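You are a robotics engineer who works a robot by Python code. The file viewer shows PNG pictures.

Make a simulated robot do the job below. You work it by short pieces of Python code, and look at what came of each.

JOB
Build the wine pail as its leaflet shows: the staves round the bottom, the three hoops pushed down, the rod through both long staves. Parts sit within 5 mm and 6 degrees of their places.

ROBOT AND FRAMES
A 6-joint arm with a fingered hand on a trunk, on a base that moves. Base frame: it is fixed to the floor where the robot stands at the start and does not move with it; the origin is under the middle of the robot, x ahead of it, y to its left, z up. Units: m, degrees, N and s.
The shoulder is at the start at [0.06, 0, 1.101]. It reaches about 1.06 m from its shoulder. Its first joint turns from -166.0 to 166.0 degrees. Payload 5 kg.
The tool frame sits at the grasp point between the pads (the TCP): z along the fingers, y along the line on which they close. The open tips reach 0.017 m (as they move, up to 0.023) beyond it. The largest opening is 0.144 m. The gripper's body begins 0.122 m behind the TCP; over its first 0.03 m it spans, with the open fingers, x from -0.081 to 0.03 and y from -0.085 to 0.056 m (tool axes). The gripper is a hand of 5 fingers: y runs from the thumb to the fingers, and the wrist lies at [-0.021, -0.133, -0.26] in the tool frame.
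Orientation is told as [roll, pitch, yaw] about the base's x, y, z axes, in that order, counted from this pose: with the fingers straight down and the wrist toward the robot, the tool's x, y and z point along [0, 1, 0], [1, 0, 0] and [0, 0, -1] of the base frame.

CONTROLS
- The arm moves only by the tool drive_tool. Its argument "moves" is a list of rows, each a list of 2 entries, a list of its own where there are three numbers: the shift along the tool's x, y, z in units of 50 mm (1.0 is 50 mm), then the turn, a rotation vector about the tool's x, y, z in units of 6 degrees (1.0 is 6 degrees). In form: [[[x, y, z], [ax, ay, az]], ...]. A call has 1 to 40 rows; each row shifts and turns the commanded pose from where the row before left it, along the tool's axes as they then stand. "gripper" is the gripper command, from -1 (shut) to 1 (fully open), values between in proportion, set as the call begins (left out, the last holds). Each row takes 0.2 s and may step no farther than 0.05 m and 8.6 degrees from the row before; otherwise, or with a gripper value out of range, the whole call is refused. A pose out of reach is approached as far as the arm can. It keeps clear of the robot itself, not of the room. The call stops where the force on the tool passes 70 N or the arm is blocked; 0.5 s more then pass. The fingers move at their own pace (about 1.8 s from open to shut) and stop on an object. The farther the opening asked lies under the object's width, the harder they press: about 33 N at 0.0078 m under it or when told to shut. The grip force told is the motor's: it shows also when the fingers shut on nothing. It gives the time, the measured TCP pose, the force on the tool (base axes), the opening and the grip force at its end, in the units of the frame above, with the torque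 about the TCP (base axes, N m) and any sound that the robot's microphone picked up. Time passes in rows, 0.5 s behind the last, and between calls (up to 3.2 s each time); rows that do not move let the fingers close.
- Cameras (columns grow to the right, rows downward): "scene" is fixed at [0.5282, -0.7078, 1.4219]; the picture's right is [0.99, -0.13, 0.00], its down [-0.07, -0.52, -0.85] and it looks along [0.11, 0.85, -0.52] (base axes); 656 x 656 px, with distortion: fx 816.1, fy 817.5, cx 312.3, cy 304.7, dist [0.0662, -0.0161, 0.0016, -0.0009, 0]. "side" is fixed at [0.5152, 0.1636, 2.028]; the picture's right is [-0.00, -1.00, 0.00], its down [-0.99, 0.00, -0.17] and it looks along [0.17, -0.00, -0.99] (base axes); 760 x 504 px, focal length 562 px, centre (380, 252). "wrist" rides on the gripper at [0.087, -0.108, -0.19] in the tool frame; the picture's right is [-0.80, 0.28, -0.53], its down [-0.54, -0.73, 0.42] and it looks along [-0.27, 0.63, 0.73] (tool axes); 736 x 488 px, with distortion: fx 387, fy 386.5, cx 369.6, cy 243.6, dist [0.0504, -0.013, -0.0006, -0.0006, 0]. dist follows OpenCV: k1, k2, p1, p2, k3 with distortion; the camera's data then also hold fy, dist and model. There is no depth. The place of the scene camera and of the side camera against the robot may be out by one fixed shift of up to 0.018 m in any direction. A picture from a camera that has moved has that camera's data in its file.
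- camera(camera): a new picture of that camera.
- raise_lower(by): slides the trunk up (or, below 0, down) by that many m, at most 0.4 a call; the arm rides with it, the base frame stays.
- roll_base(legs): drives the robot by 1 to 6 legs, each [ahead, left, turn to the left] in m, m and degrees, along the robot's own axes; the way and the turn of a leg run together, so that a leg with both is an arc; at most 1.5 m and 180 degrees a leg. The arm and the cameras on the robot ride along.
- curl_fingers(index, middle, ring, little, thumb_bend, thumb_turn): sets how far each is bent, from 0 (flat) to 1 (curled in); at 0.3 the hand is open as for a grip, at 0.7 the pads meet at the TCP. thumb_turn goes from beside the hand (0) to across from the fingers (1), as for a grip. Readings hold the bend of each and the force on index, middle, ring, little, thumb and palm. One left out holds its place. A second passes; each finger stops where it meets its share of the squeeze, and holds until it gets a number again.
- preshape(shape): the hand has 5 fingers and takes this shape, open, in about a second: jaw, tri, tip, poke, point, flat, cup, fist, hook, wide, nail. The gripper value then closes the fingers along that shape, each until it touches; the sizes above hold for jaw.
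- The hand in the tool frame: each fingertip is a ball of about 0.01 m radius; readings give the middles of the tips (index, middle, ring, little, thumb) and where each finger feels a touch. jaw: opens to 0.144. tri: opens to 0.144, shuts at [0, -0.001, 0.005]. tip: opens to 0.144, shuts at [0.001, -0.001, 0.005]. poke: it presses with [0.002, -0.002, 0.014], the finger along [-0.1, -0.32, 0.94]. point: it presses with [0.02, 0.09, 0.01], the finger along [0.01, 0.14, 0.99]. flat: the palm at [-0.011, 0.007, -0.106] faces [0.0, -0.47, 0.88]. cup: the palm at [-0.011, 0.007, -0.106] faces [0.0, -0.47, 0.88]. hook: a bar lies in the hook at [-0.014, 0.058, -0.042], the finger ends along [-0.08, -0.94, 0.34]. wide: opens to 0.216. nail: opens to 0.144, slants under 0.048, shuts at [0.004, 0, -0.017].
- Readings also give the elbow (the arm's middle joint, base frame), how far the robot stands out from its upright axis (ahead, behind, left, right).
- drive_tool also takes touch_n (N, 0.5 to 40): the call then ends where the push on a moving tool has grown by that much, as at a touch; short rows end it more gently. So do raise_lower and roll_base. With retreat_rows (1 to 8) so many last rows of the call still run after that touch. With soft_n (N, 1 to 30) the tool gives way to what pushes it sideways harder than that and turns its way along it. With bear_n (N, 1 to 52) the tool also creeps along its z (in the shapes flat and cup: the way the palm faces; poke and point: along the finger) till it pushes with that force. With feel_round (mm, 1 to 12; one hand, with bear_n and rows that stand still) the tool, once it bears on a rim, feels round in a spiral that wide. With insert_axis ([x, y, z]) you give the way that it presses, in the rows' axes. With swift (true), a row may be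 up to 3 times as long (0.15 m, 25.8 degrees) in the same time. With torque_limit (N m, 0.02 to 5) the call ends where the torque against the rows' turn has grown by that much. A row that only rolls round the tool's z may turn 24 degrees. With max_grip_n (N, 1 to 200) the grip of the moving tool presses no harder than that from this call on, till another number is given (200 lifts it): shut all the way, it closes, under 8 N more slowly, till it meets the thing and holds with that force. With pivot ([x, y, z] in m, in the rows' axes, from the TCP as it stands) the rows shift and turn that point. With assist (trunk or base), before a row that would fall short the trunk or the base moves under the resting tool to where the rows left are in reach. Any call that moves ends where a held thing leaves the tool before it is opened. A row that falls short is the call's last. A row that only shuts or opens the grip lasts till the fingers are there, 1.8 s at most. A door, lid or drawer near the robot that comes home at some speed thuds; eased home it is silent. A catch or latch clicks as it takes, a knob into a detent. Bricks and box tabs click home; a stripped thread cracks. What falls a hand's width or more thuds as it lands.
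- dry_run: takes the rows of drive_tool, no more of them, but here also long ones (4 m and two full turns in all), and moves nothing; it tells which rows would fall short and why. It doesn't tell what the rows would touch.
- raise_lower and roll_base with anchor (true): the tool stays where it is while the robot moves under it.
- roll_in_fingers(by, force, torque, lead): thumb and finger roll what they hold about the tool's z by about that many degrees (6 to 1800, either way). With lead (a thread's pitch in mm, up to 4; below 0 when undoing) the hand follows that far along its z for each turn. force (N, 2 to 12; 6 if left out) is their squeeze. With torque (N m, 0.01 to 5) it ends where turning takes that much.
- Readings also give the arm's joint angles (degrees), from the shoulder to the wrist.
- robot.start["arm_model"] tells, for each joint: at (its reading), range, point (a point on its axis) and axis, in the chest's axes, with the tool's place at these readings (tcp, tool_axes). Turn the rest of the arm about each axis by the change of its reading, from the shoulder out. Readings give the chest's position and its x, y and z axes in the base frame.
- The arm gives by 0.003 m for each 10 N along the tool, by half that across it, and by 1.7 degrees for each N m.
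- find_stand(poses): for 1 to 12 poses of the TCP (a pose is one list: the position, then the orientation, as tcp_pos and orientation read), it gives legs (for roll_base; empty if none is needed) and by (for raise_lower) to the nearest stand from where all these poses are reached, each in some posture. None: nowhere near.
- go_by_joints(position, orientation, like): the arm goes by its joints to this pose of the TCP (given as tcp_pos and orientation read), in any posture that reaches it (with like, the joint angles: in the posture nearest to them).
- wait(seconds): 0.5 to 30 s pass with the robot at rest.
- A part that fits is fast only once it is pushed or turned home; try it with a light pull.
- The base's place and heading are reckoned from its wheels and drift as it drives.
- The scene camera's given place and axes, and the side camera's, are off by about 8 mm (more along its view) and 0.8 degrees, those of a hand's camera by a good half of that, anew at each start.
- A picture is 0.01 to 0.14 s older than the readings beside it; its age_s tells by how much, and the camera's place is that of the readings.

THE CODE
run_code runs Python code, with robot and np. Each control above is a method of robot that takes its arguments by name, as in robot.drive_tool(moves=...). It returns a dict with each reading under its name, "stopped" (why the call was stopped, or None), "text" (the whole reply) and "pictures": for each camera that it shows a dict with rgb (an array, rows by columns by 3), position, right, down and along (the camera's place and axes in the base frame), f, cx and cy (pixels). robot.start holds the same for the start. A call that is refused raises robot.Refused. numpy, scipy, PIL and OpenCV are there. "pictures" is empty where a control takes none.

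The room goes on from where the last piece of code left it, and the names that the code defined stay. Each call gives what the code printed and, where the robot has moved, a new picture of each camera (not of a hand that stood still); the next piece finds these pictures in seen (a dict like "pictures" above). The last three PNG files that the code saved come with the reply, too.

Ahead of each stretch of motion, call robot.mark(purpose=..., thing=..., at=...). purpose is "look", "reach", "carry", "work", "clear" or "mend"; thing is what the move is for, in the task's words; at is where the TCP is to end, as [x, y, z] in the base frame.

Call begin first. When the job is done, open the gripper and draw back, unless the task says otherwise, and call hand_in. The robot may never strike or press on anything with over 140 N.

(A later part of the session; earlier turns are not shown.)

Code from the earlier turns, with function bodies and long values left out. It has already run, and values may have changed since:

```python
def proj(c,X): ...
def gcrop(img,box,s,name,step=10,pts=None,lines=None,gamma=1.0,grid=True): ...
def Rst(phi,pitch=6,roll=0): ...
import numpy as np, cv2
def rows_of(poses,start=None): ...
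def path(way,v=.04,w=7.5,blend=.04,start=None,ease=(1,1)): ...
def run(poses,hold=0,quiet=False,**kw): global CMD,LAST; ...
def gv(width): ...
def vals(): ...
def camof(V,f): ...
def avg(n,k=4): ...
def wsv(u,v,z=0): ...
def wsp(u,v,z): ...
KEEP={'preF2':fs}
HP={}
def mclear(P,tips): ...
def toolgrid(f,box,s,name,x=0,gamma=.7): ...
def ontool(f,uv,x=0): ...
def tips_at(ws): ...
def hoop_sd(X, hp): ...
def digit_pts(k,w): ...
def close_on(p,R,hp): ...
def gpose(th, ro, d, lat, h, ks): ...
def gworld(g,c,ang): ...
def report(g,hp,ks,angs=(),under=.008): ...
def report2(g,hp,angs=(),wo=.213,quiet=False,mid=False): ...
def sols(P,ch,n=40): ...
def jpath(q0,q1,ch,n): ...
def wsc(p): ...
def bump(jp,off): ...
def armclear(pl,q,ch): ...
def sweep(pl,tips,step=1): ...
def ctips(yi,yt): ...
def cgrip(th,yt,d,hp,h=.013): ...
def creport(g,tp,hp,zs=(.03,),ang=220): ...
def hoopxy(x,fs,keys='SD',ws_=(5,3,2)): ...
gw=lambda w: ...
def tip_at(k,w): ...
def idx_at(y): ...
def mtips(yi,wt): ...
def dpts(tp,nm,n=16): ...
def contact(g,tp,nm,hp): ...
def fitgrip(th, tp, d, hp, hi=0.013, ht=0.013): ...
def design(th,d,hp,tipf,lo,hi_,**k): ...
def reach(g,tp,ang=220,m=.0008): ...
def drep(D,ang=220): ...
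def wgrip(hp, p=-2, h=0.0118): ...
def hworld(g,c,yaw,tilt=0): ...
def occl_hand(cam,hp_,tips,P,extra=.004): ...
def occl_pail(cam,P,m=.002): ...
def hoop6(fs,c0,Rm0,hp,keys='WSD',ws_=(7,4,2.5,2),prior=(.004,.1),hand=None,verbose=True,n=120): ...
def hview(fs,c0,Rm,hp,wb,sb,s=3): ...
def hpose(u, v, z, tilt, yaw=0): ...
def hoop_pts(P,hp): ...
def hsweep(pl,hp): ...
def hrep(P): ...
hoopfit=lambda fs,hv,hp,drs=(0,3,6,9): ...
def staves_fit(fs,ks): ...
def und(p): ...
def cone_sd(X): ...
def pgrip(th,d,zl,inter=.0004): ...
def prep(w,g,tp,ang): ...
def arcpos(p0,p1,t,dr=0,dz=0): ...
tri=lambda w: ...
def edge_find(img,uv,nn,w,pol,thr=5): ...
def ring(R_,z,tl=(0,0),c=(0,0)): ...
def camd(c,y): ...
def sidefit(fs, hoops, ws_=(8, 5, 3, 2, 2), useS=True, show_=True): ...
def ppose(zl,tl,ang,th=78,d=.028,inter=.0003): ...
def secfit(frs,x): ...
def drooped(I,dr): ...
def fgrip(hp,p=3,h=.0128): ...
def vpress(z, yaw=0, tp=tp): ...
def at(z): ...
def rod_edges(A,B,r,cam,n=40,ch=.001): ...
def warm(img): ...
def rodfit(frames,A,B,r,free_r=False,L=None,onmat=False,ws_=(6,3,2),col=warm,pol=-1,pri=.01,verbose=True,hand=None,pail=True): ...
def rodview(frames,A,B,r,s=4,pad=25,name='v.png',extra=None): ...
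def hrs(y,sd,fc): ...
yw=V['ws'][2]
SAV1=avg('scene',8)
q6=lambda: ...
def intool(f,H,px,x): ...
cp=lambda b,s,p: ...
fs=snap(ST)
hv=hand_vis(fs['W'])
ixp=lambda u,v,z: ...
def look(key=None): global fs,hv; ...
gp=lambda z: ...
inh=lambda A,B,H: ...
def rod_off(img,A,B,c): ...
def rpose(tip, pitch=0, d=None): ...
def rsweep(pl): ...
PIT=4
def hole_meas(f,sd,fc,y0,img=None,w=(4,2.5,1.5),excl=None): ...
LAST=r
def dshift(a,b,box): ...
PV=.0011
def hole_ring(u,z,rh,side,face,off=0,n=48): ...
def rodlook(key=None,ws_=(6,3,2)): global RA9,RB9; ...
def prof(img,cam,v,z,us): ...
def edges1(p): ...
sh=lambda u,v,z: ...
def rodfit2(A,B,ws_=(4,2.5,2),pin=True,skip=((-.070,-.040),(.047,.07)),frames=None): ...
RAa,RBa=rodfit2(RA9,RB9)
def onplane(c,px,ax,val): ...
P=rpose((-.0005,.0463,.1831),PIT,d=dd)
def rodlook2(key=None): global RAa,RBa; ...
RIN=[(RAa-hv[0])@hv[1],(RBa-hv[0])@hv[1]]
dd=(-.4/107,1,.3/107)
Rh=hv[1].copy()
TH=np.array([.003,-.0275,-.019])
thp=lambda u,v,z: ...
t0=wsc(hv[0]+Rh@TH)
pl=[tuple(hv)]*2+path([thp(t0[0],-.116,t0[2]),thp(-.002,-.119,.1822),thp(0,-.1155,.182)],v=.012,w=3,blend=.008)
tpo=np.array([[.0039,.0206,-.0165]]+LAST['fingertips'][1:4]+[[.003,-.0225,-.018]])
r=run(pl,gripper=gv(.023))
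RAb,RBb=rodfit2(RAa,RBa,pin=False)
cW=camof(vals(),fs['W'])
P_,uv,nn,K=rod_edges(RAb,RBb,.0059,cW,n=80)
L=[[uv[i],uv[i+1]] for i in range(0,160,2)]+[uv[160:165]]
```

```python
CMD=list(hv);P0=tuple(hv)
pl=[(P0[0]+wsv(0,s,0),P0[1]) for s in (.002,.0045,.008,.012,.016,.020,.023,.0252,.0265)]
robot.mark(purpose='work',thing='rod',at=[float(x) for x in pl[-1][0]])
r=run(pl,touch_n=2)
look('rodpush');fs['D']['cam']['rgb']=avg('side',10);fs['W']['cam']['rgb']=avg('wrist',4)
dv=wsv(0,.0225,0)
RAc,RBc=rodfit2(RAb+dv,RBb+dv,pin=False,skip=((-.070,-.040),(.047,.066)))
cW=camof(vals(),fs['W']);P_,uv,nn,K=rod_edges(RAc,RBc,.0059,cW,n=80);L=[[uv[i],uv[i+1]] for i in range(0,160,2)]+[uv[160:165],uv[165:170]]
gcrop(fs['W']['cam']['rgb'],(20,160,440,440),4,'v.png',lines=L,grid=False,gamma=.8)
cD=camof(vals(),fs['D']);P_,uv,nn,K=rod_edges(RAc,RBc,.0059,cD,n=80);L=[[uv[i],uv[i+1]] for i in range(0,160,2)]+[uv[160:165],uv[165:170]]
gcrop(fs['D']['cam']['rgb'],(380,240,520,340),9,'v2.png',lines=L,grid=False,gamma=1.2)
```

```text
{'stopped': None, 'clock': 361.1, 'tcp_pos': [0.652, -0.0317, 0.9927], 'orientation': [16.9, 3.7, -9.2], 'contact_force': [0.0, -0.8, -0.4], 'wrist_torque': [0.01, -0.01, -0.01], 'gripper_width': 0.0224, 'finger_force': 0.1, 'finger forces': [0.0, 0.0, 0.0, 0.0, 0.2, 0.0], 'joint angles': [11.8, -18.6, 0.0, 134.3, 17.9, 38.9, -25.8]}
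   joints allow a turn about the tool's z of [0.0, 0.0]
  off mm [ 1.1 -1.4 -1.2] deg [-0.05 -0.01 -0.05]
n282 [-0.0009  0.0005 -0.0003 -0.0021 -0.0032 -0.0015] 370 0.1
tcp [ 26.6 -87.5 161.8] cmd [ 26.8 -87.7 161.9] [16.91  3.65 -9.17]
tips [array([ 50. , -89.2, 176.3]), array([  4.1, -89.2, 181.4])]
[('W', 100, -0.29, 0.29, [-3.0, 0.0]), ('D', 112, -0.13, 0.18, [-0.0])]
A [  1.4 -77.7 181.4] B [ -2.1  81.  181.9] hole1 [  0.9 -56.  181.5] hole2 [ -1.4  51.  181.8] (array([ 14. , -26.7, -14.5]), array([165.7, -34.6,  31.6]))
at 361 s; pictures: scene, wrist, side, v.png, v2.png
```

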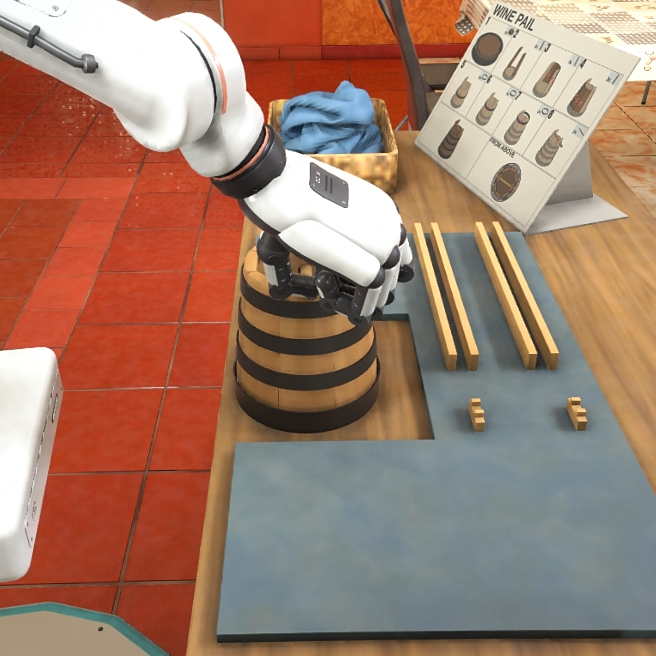

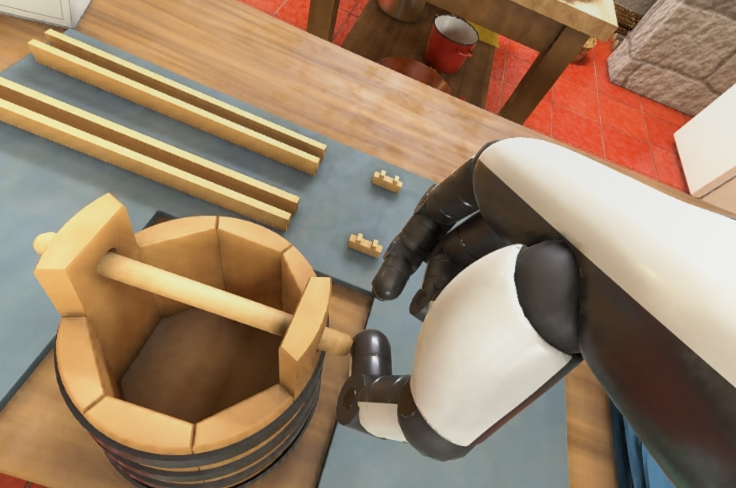

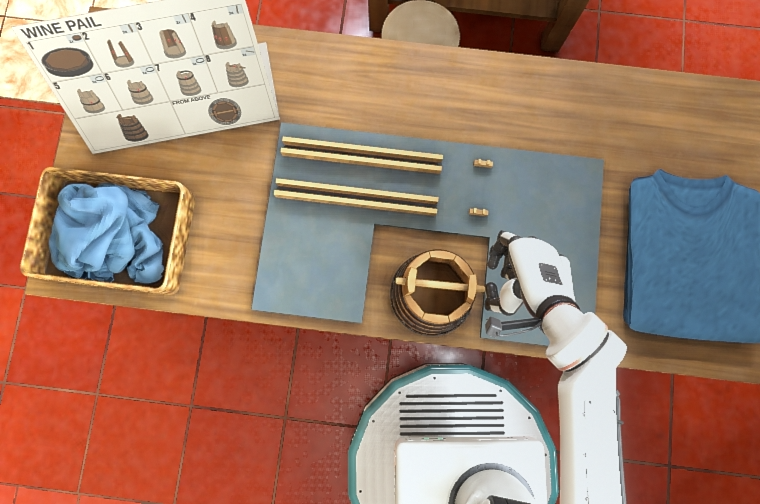

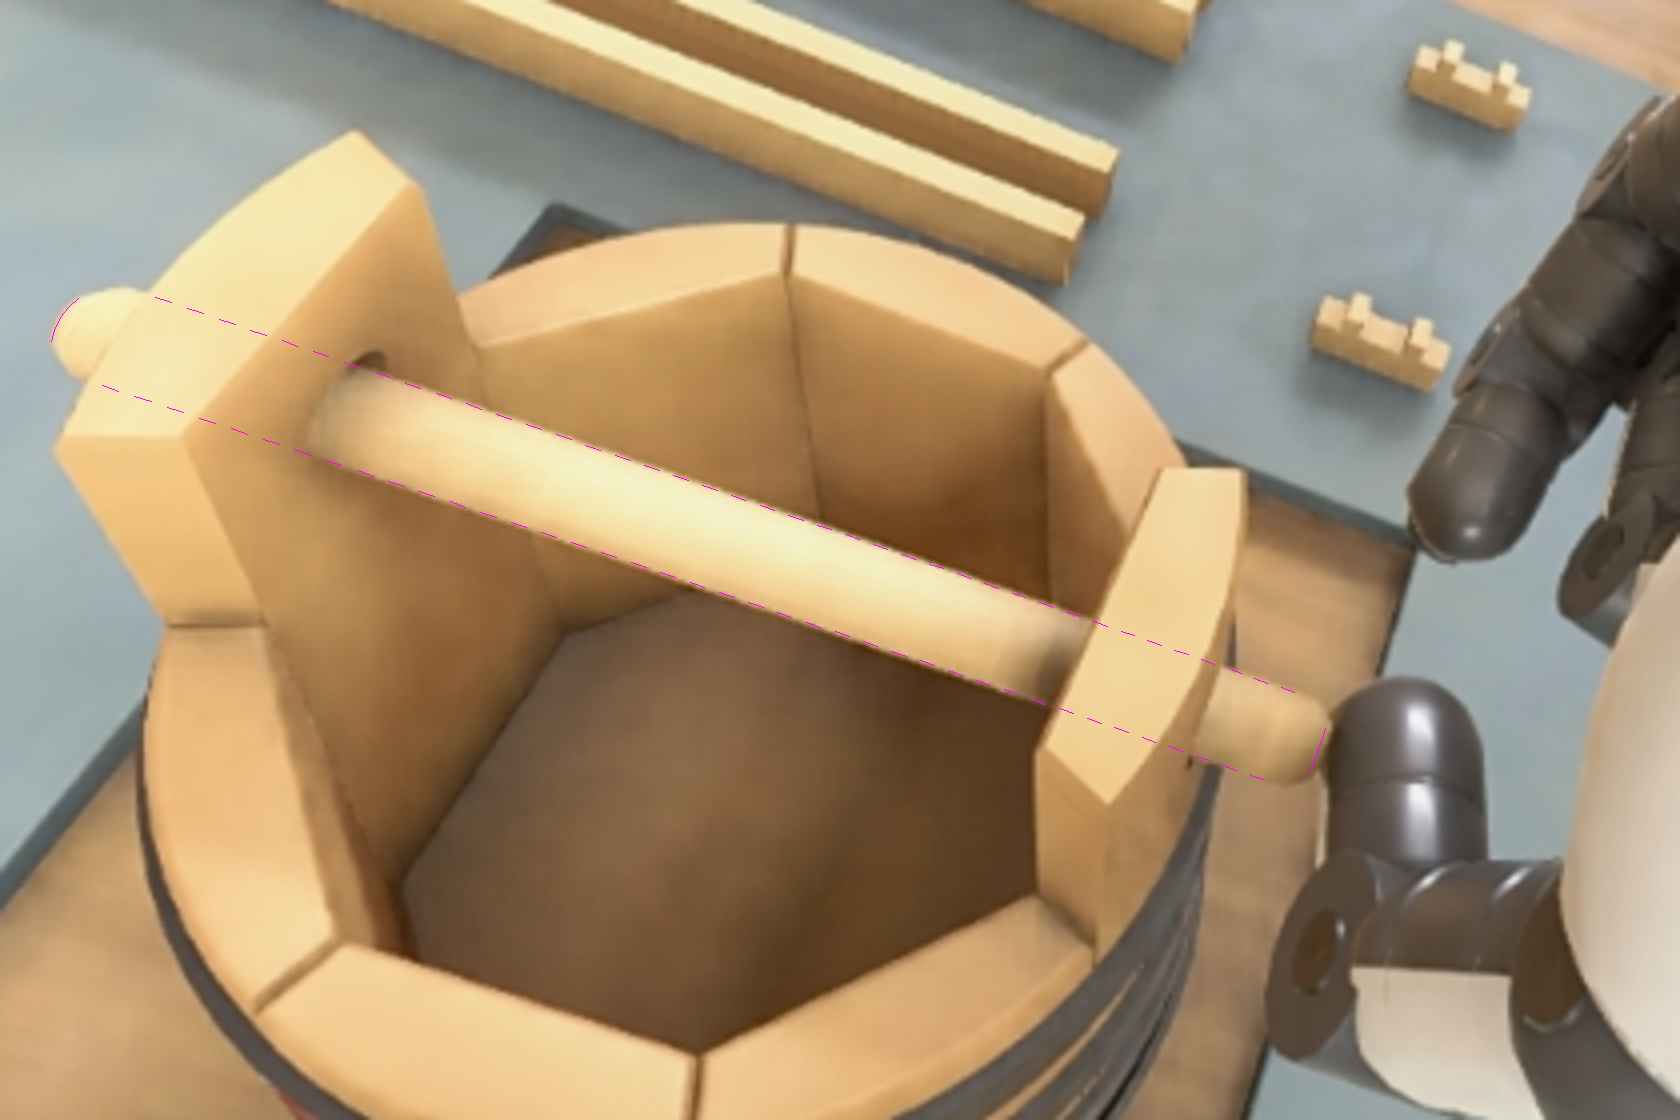

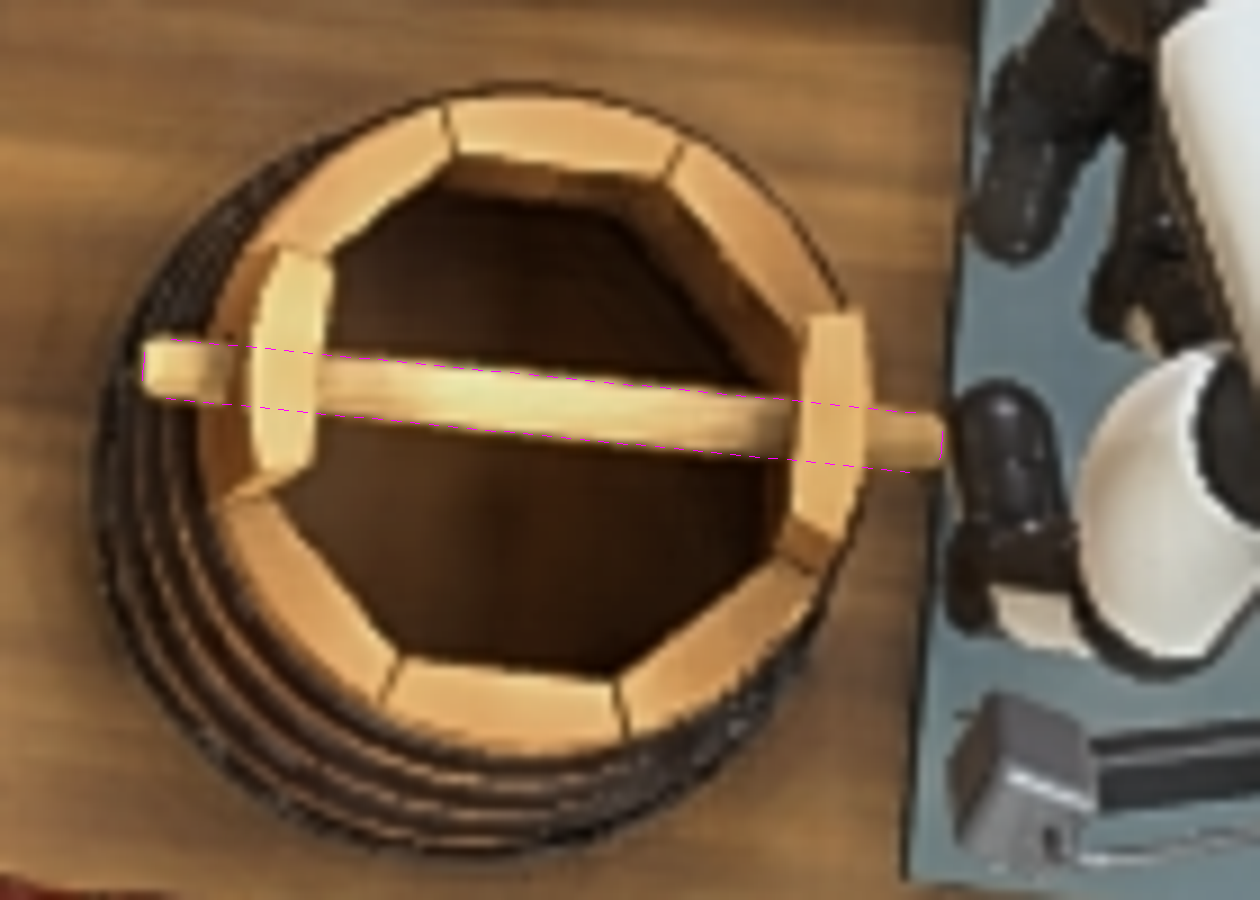

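```python
CMD=list(hv);P0=tuple(hv)
pa=path([(P0[0]+wsv(0,-.035,.004),P0[1])],v=.016,w=3,ease=(1,0))
Pend=(wsp(.02,-.17,.375),Rst(yw-3,0,8))
pb=path([(wsp(.025,-.16,.22),P0[1]),Pend],v=.04,w=4,blend=.05,start=pa[-1],ease=(0,1))
tpO=np.array([[.0001,.0816,.0029]]+LAST['fingertips'][1:4]+[[0,-.0838,.0029]])
print(len(pa),len(pb),sweep(pa,np.array(LAST['fingertips'])),sweep([pa[-1]]+pb,tpO))
tx=robot.dry_run(moves=rows_of(pa+pb))['text'];print(tx[:30]);assert tx.startswith('every')
robot.mark(purpose='clear',thing='rod',at=[float(x) for x in Pend[0]])
r=run(pa,quiet=True)
r=run(pb,gripper=1)
look('final')
```

```text
4 7 [(19, 168), (27, 168), (38, 170), (49, 171)] [(56, 149), (77, 178), (97, 210), (111, 246), (131, 283), (157, 320), (178, 348), (189, 362)]
every row is in reach
fingerti
{'stopped': None, 'clock': 364.1, 'tcp_pos': [0.635, -0.1116, 1.2076], 'orientation': [8.0, 0.3, -10.7], 'contact_force': [0.5, 1.1, -0.4], 'wrist_torque': [0.0, -0.02, 0.0], 'gripper_width': 0.1402, 'finger_force': 0.0, 'finger forces': [0.0, 0.0, 0.0, 0.1, 0.0, 0.1], 'joint angles': [19.7, -23.8, 0.0, 107.5, -6.4, 72.0, -29.1]}
   joints allow a turn about the tool's z of [110.0, -100.0]
  off mm [ 1.6 -0.7  0.7] deg [ 0.06  0.29 -0.13]
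n285 [-0.001   0.0002  0.0006  0.0009 -0.0009  0.0004] 339 0.09
tcp [  20.6 -168.9  375.7] cmd [  20. -170.  375.] [  8.08   0.2  -10.72]
tips [array([  99.5, -173. ,  370.1]), array([ -62.5, -163.2,  371.9])]
at 364 s; pictures: scene, wrist, side
```

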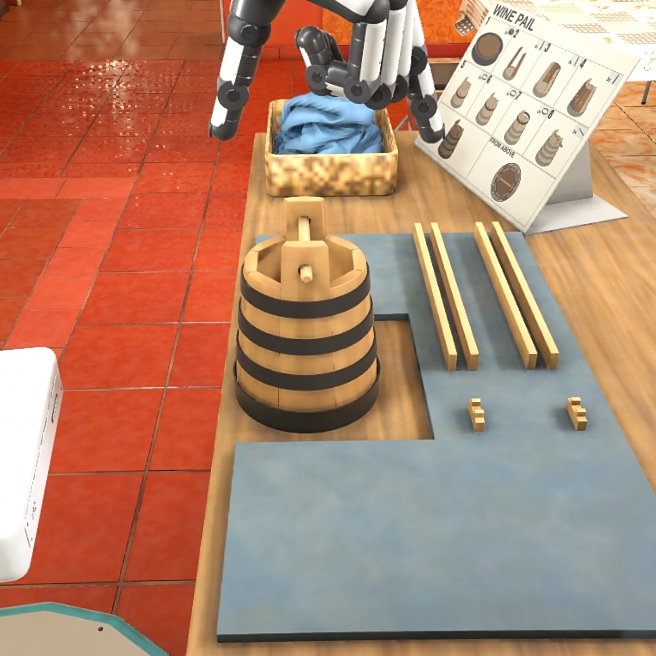

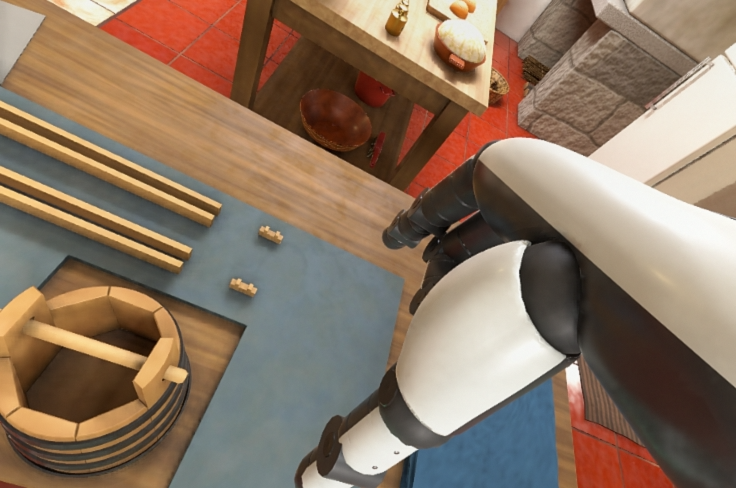

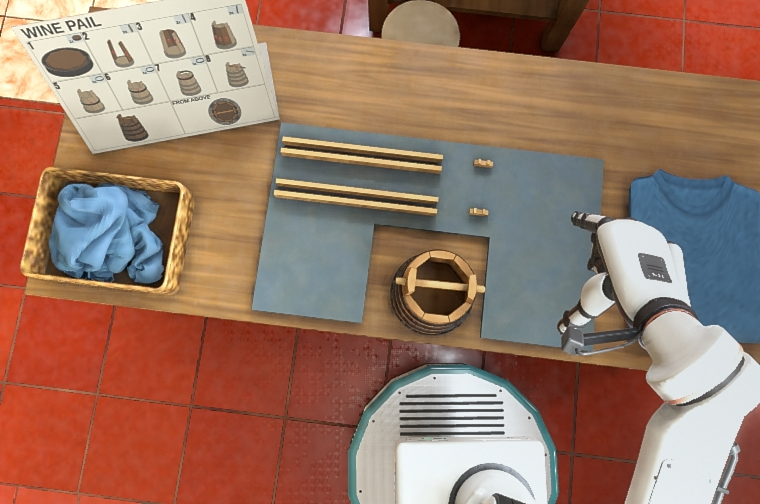

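```python
fs['D']['cam']['rgb']=avg('side',10);fs['W']['cam']['rgb']=avg('wrist',4);fs['S']['cam']['rgb']=avg('scene',8)
for nm,z in (('large',.0468),('med',.0884),('small',.1315)):
    print(nm,end=' ');hoop6(fs,wsp(0,PV,z),np.eye(3),HP[nm][3:],hand=hv,ws_=(3,2))
rodfit2(RAc,RBc,pin=False,skip=((-.064,-.040),(.047,.066)))
Sf=fs['S']['cam']['rgb'];Df=fs['D']['cam']['rgb']
print('hoops vs before rod (scene px)',[dshift(SAV1,Sf,b)[0] for b in((250,285,360,320),(250,325,360,358),(250,360,360,392),(250,395,360,435))])
D0=robot.start['pictures']['side']['rgb']
for nm,b in (('basket',(20,165,200,295)),('leaflet',(20,10,275,150)),('shirt',(640,168,755,225)),('rest',(468,152,500,174)),('mat corner',(245,290,300,322))): print(nm,dshift(D0,Df,b))
gcrop(Sf,(215,175,405,445),4,'v.png',grid=False,gamma=.85)
gcrop(Df,(10,0,290,160),5,'v2.png',grid=False,gamma=1.1)
```

```text
large [('W', 78, np.float64(0.33), np.float64(0.21)), ('S', 121, np.float64(0.21), np.float64(0.12)), ('D', 72, np.float64(0.33), np.float64(0.59))] centre [-0.9  0.6 45.4] normal(deg u,v) [ 0.5 -0.1]
med [('W', 74, np.float64(0.2), np.float64(0.1)), ('S', 120, np.float64(0.08), np.float64(0.17)), ('D', 69, np.float64(0.27), np.float64(0.18))] centre [-1.1  0.6 87.4] normal(deg u,v) [0.6 0.9]
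small [('W', 78, np.float64(0.2), np.float64(0.15)), ('S', 118, np.float64(0.05), np.float64(0.19)), ('D', 96, np.float64(0.11), np.float64(0.27))] centre [ -1.1   0.6 130.9] normal(deg u,v) [0.8 0.6]
[('W', 107, -0.19, 0.19, [0.0]), ('D', 123, -0.14, 0.17, [-0.4, -0.3])]
A [  1.6 -78.2 178.7] B [ -1.4  80.5 177.4] hole1 [  1.2 -56.  178.5] hole2 [ -0.8  51.  177.7] (array([ 61. , -23.3, 207.8]), array([217.5, -35. , 231.3]))
hoops vs before rod (scene px) [array([-0.48, -0.83], dtype=float32), array([-0.35, -0.62], dtype=float32), array([-1.17,  0.44], dtype=float32), array([-0.05, -0.5 ], dtype=float32)]
basket (array([-0.02, -0.  ], dtype=float32), 0.998)
leaflet (array([0.01, 0.02], dtype=float32), 0.989)
shirt (array([ 0.55, -0.67], dtype=float32), 0.842)
rest (array([-0.03, -0.14], dtype=float32), 0.981)
mat corner (array([-0.04, -0.1 ], dtype=float32), 0.906)
at 364 s; pictures: v.png, v2.png
```

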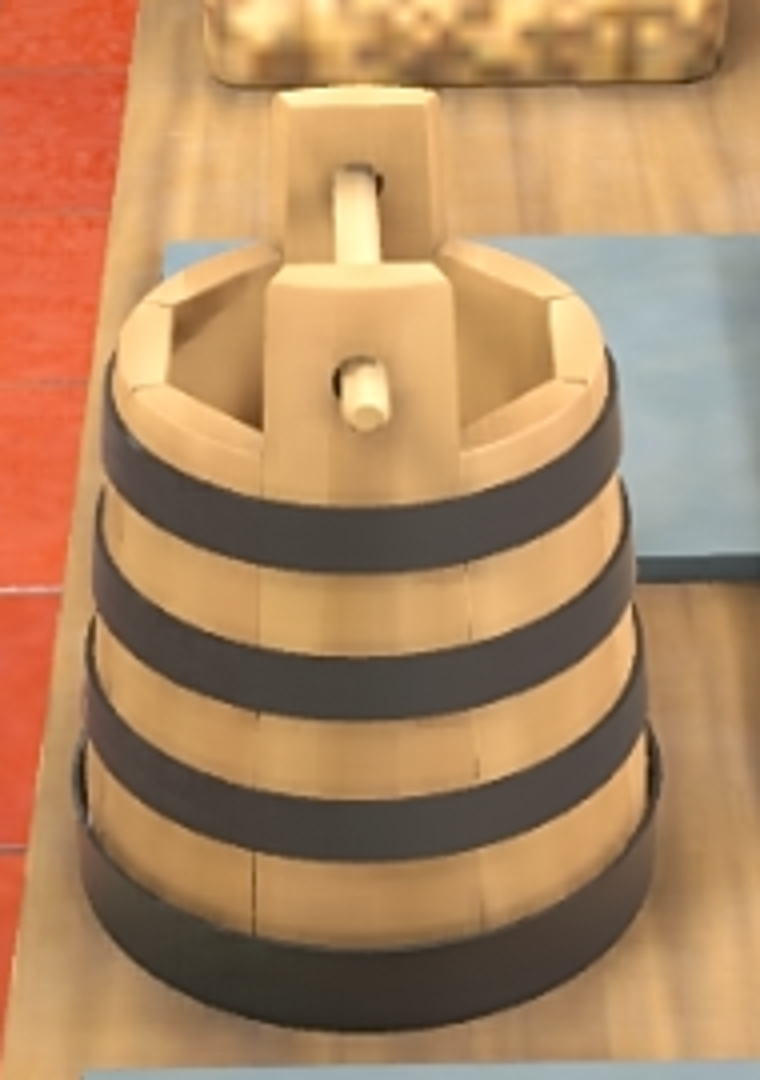

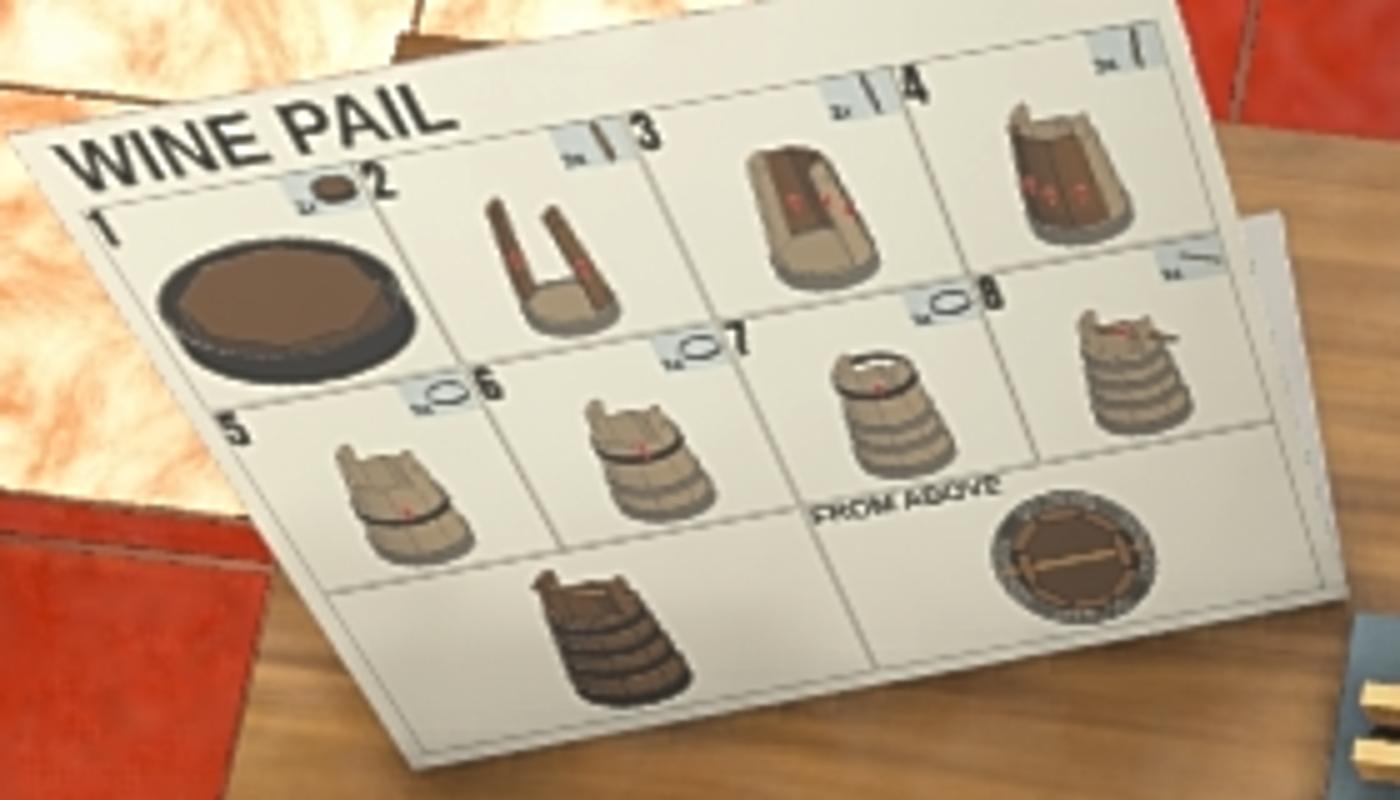

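```python
def col_edges(img,x):
    p=img[255:440,x-3:x+4].astype(float).mean((1,2));g_=np.gradient(p);o=[]
    for k in range(3,len(g_)-3):
        if abs(g_[k])>18 and abs(g_[k])>=abs(g_[k-1]) and abs(g_[k])>abs(g_[k+1]):
            w_=np.abs(g_[k-2:k+3]);o.append(round(float(255+(np.arange(k-2,k+3)*w_).sum()/w_.sum()),1))
    return [e for e in o if e>295]
for k in ('Mdrop','Slow','Sdrop','Spress','clear1','rodhov','rodheld','rodin3','rodin4','rodin6','rodpush','final'):
    print(k,col_edges(KEEP[k]['S']['cam']['rgb'],300),col_edges(KEEP[k]['S']['cam']['rgb'],258)[-4:],col_edges(KEEP[k]['S']['cam']['rgb'],355)[-4:])
```

```text
Mdrop [339.5, 355.6, 373.6, 389.4, 412.6, 433.4, 435.6] [345.7, 362.2, 378.8, 422.6] [343.9, 362.2, 378.3, 421.6]
Slow [339.4, 355.5, 373.6, 389.5, 412.6, 433.2] [345.8, 362.2, 378.8, 422.6] [343.8, 362.5, 378.4, 421.6]
Sdrop [301.8, 318.9, 339.3, 355.5, 373.6, 389.7, 412.6, 433.2] [345.7, 362.8, 378.9, 422.6] [343.7, 362.1, 378.3, 421.6]
Spress [301.9, 318.9, 339.2, 355.4, 373.6, 389.7, 412.6, 433.2] [328.8, 345.7, 362.8, 422.6] [343.6, 362.1, 378.3, 421.6]
clear1 [301.9, 318.9, 339.3, 355.5, 373.7, 389.7, 412.4, 433.2] [345.8, 362.9, 379.4, 422.6] [343.7, 362.5, 378.3, 421.6]
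rodhov [301.9, 318.9, 339.3, 355.4, 373.6, 389.7, 412.4, 433.1] [345.7, 362.9, 379.4, 422.6] [343.7, 362.5, 378.3, 421.6]
rodheld [301.9, 318.9, 339.3, 355.4, 373.6, 389.7, 412.4, 433.2] [345.7, 362.8, 379.4, 422.6] [343.7, 362.5, 378.4, 421.6]
rodin3 [321.9, 324.8, 358.9, 373.8, 389.9, 411.8, 432.9] [299.7, 350.9] [337.6, 345.3, 360.3, 378.1]
rodin4 [301.2, 318.1, 338.5, 354.8, 374.2, 390.0, 433.0] [328.5, 345.4] [325.7, 342.8, 361.6, 378.4]
rodin6 [301.1, 318.1, 338.6, 354.8, 374.4, 390.0, 432.9] [308.6, 328.2, 345.5] [325.8, 342.8, 361.3, 378.4]
rodpush [296.1, 301.1, 318.2, 338.5, 354.9, 374.5, 390.1, 433.0] [308.6, 328.2] [342.9, 361.4, 378.5]
final [301.2, 318.2, 338.5, 354.9, 374.5, 390.2, 411.9, 432.9] [345.6, 363.9, 380.2, 421.9] [342.9, 361.4, 378.5, 421.0]
at 364 s; pictures: none, as the robot has not moved
```

Request:
hand_in()

```text
Handed in.
```

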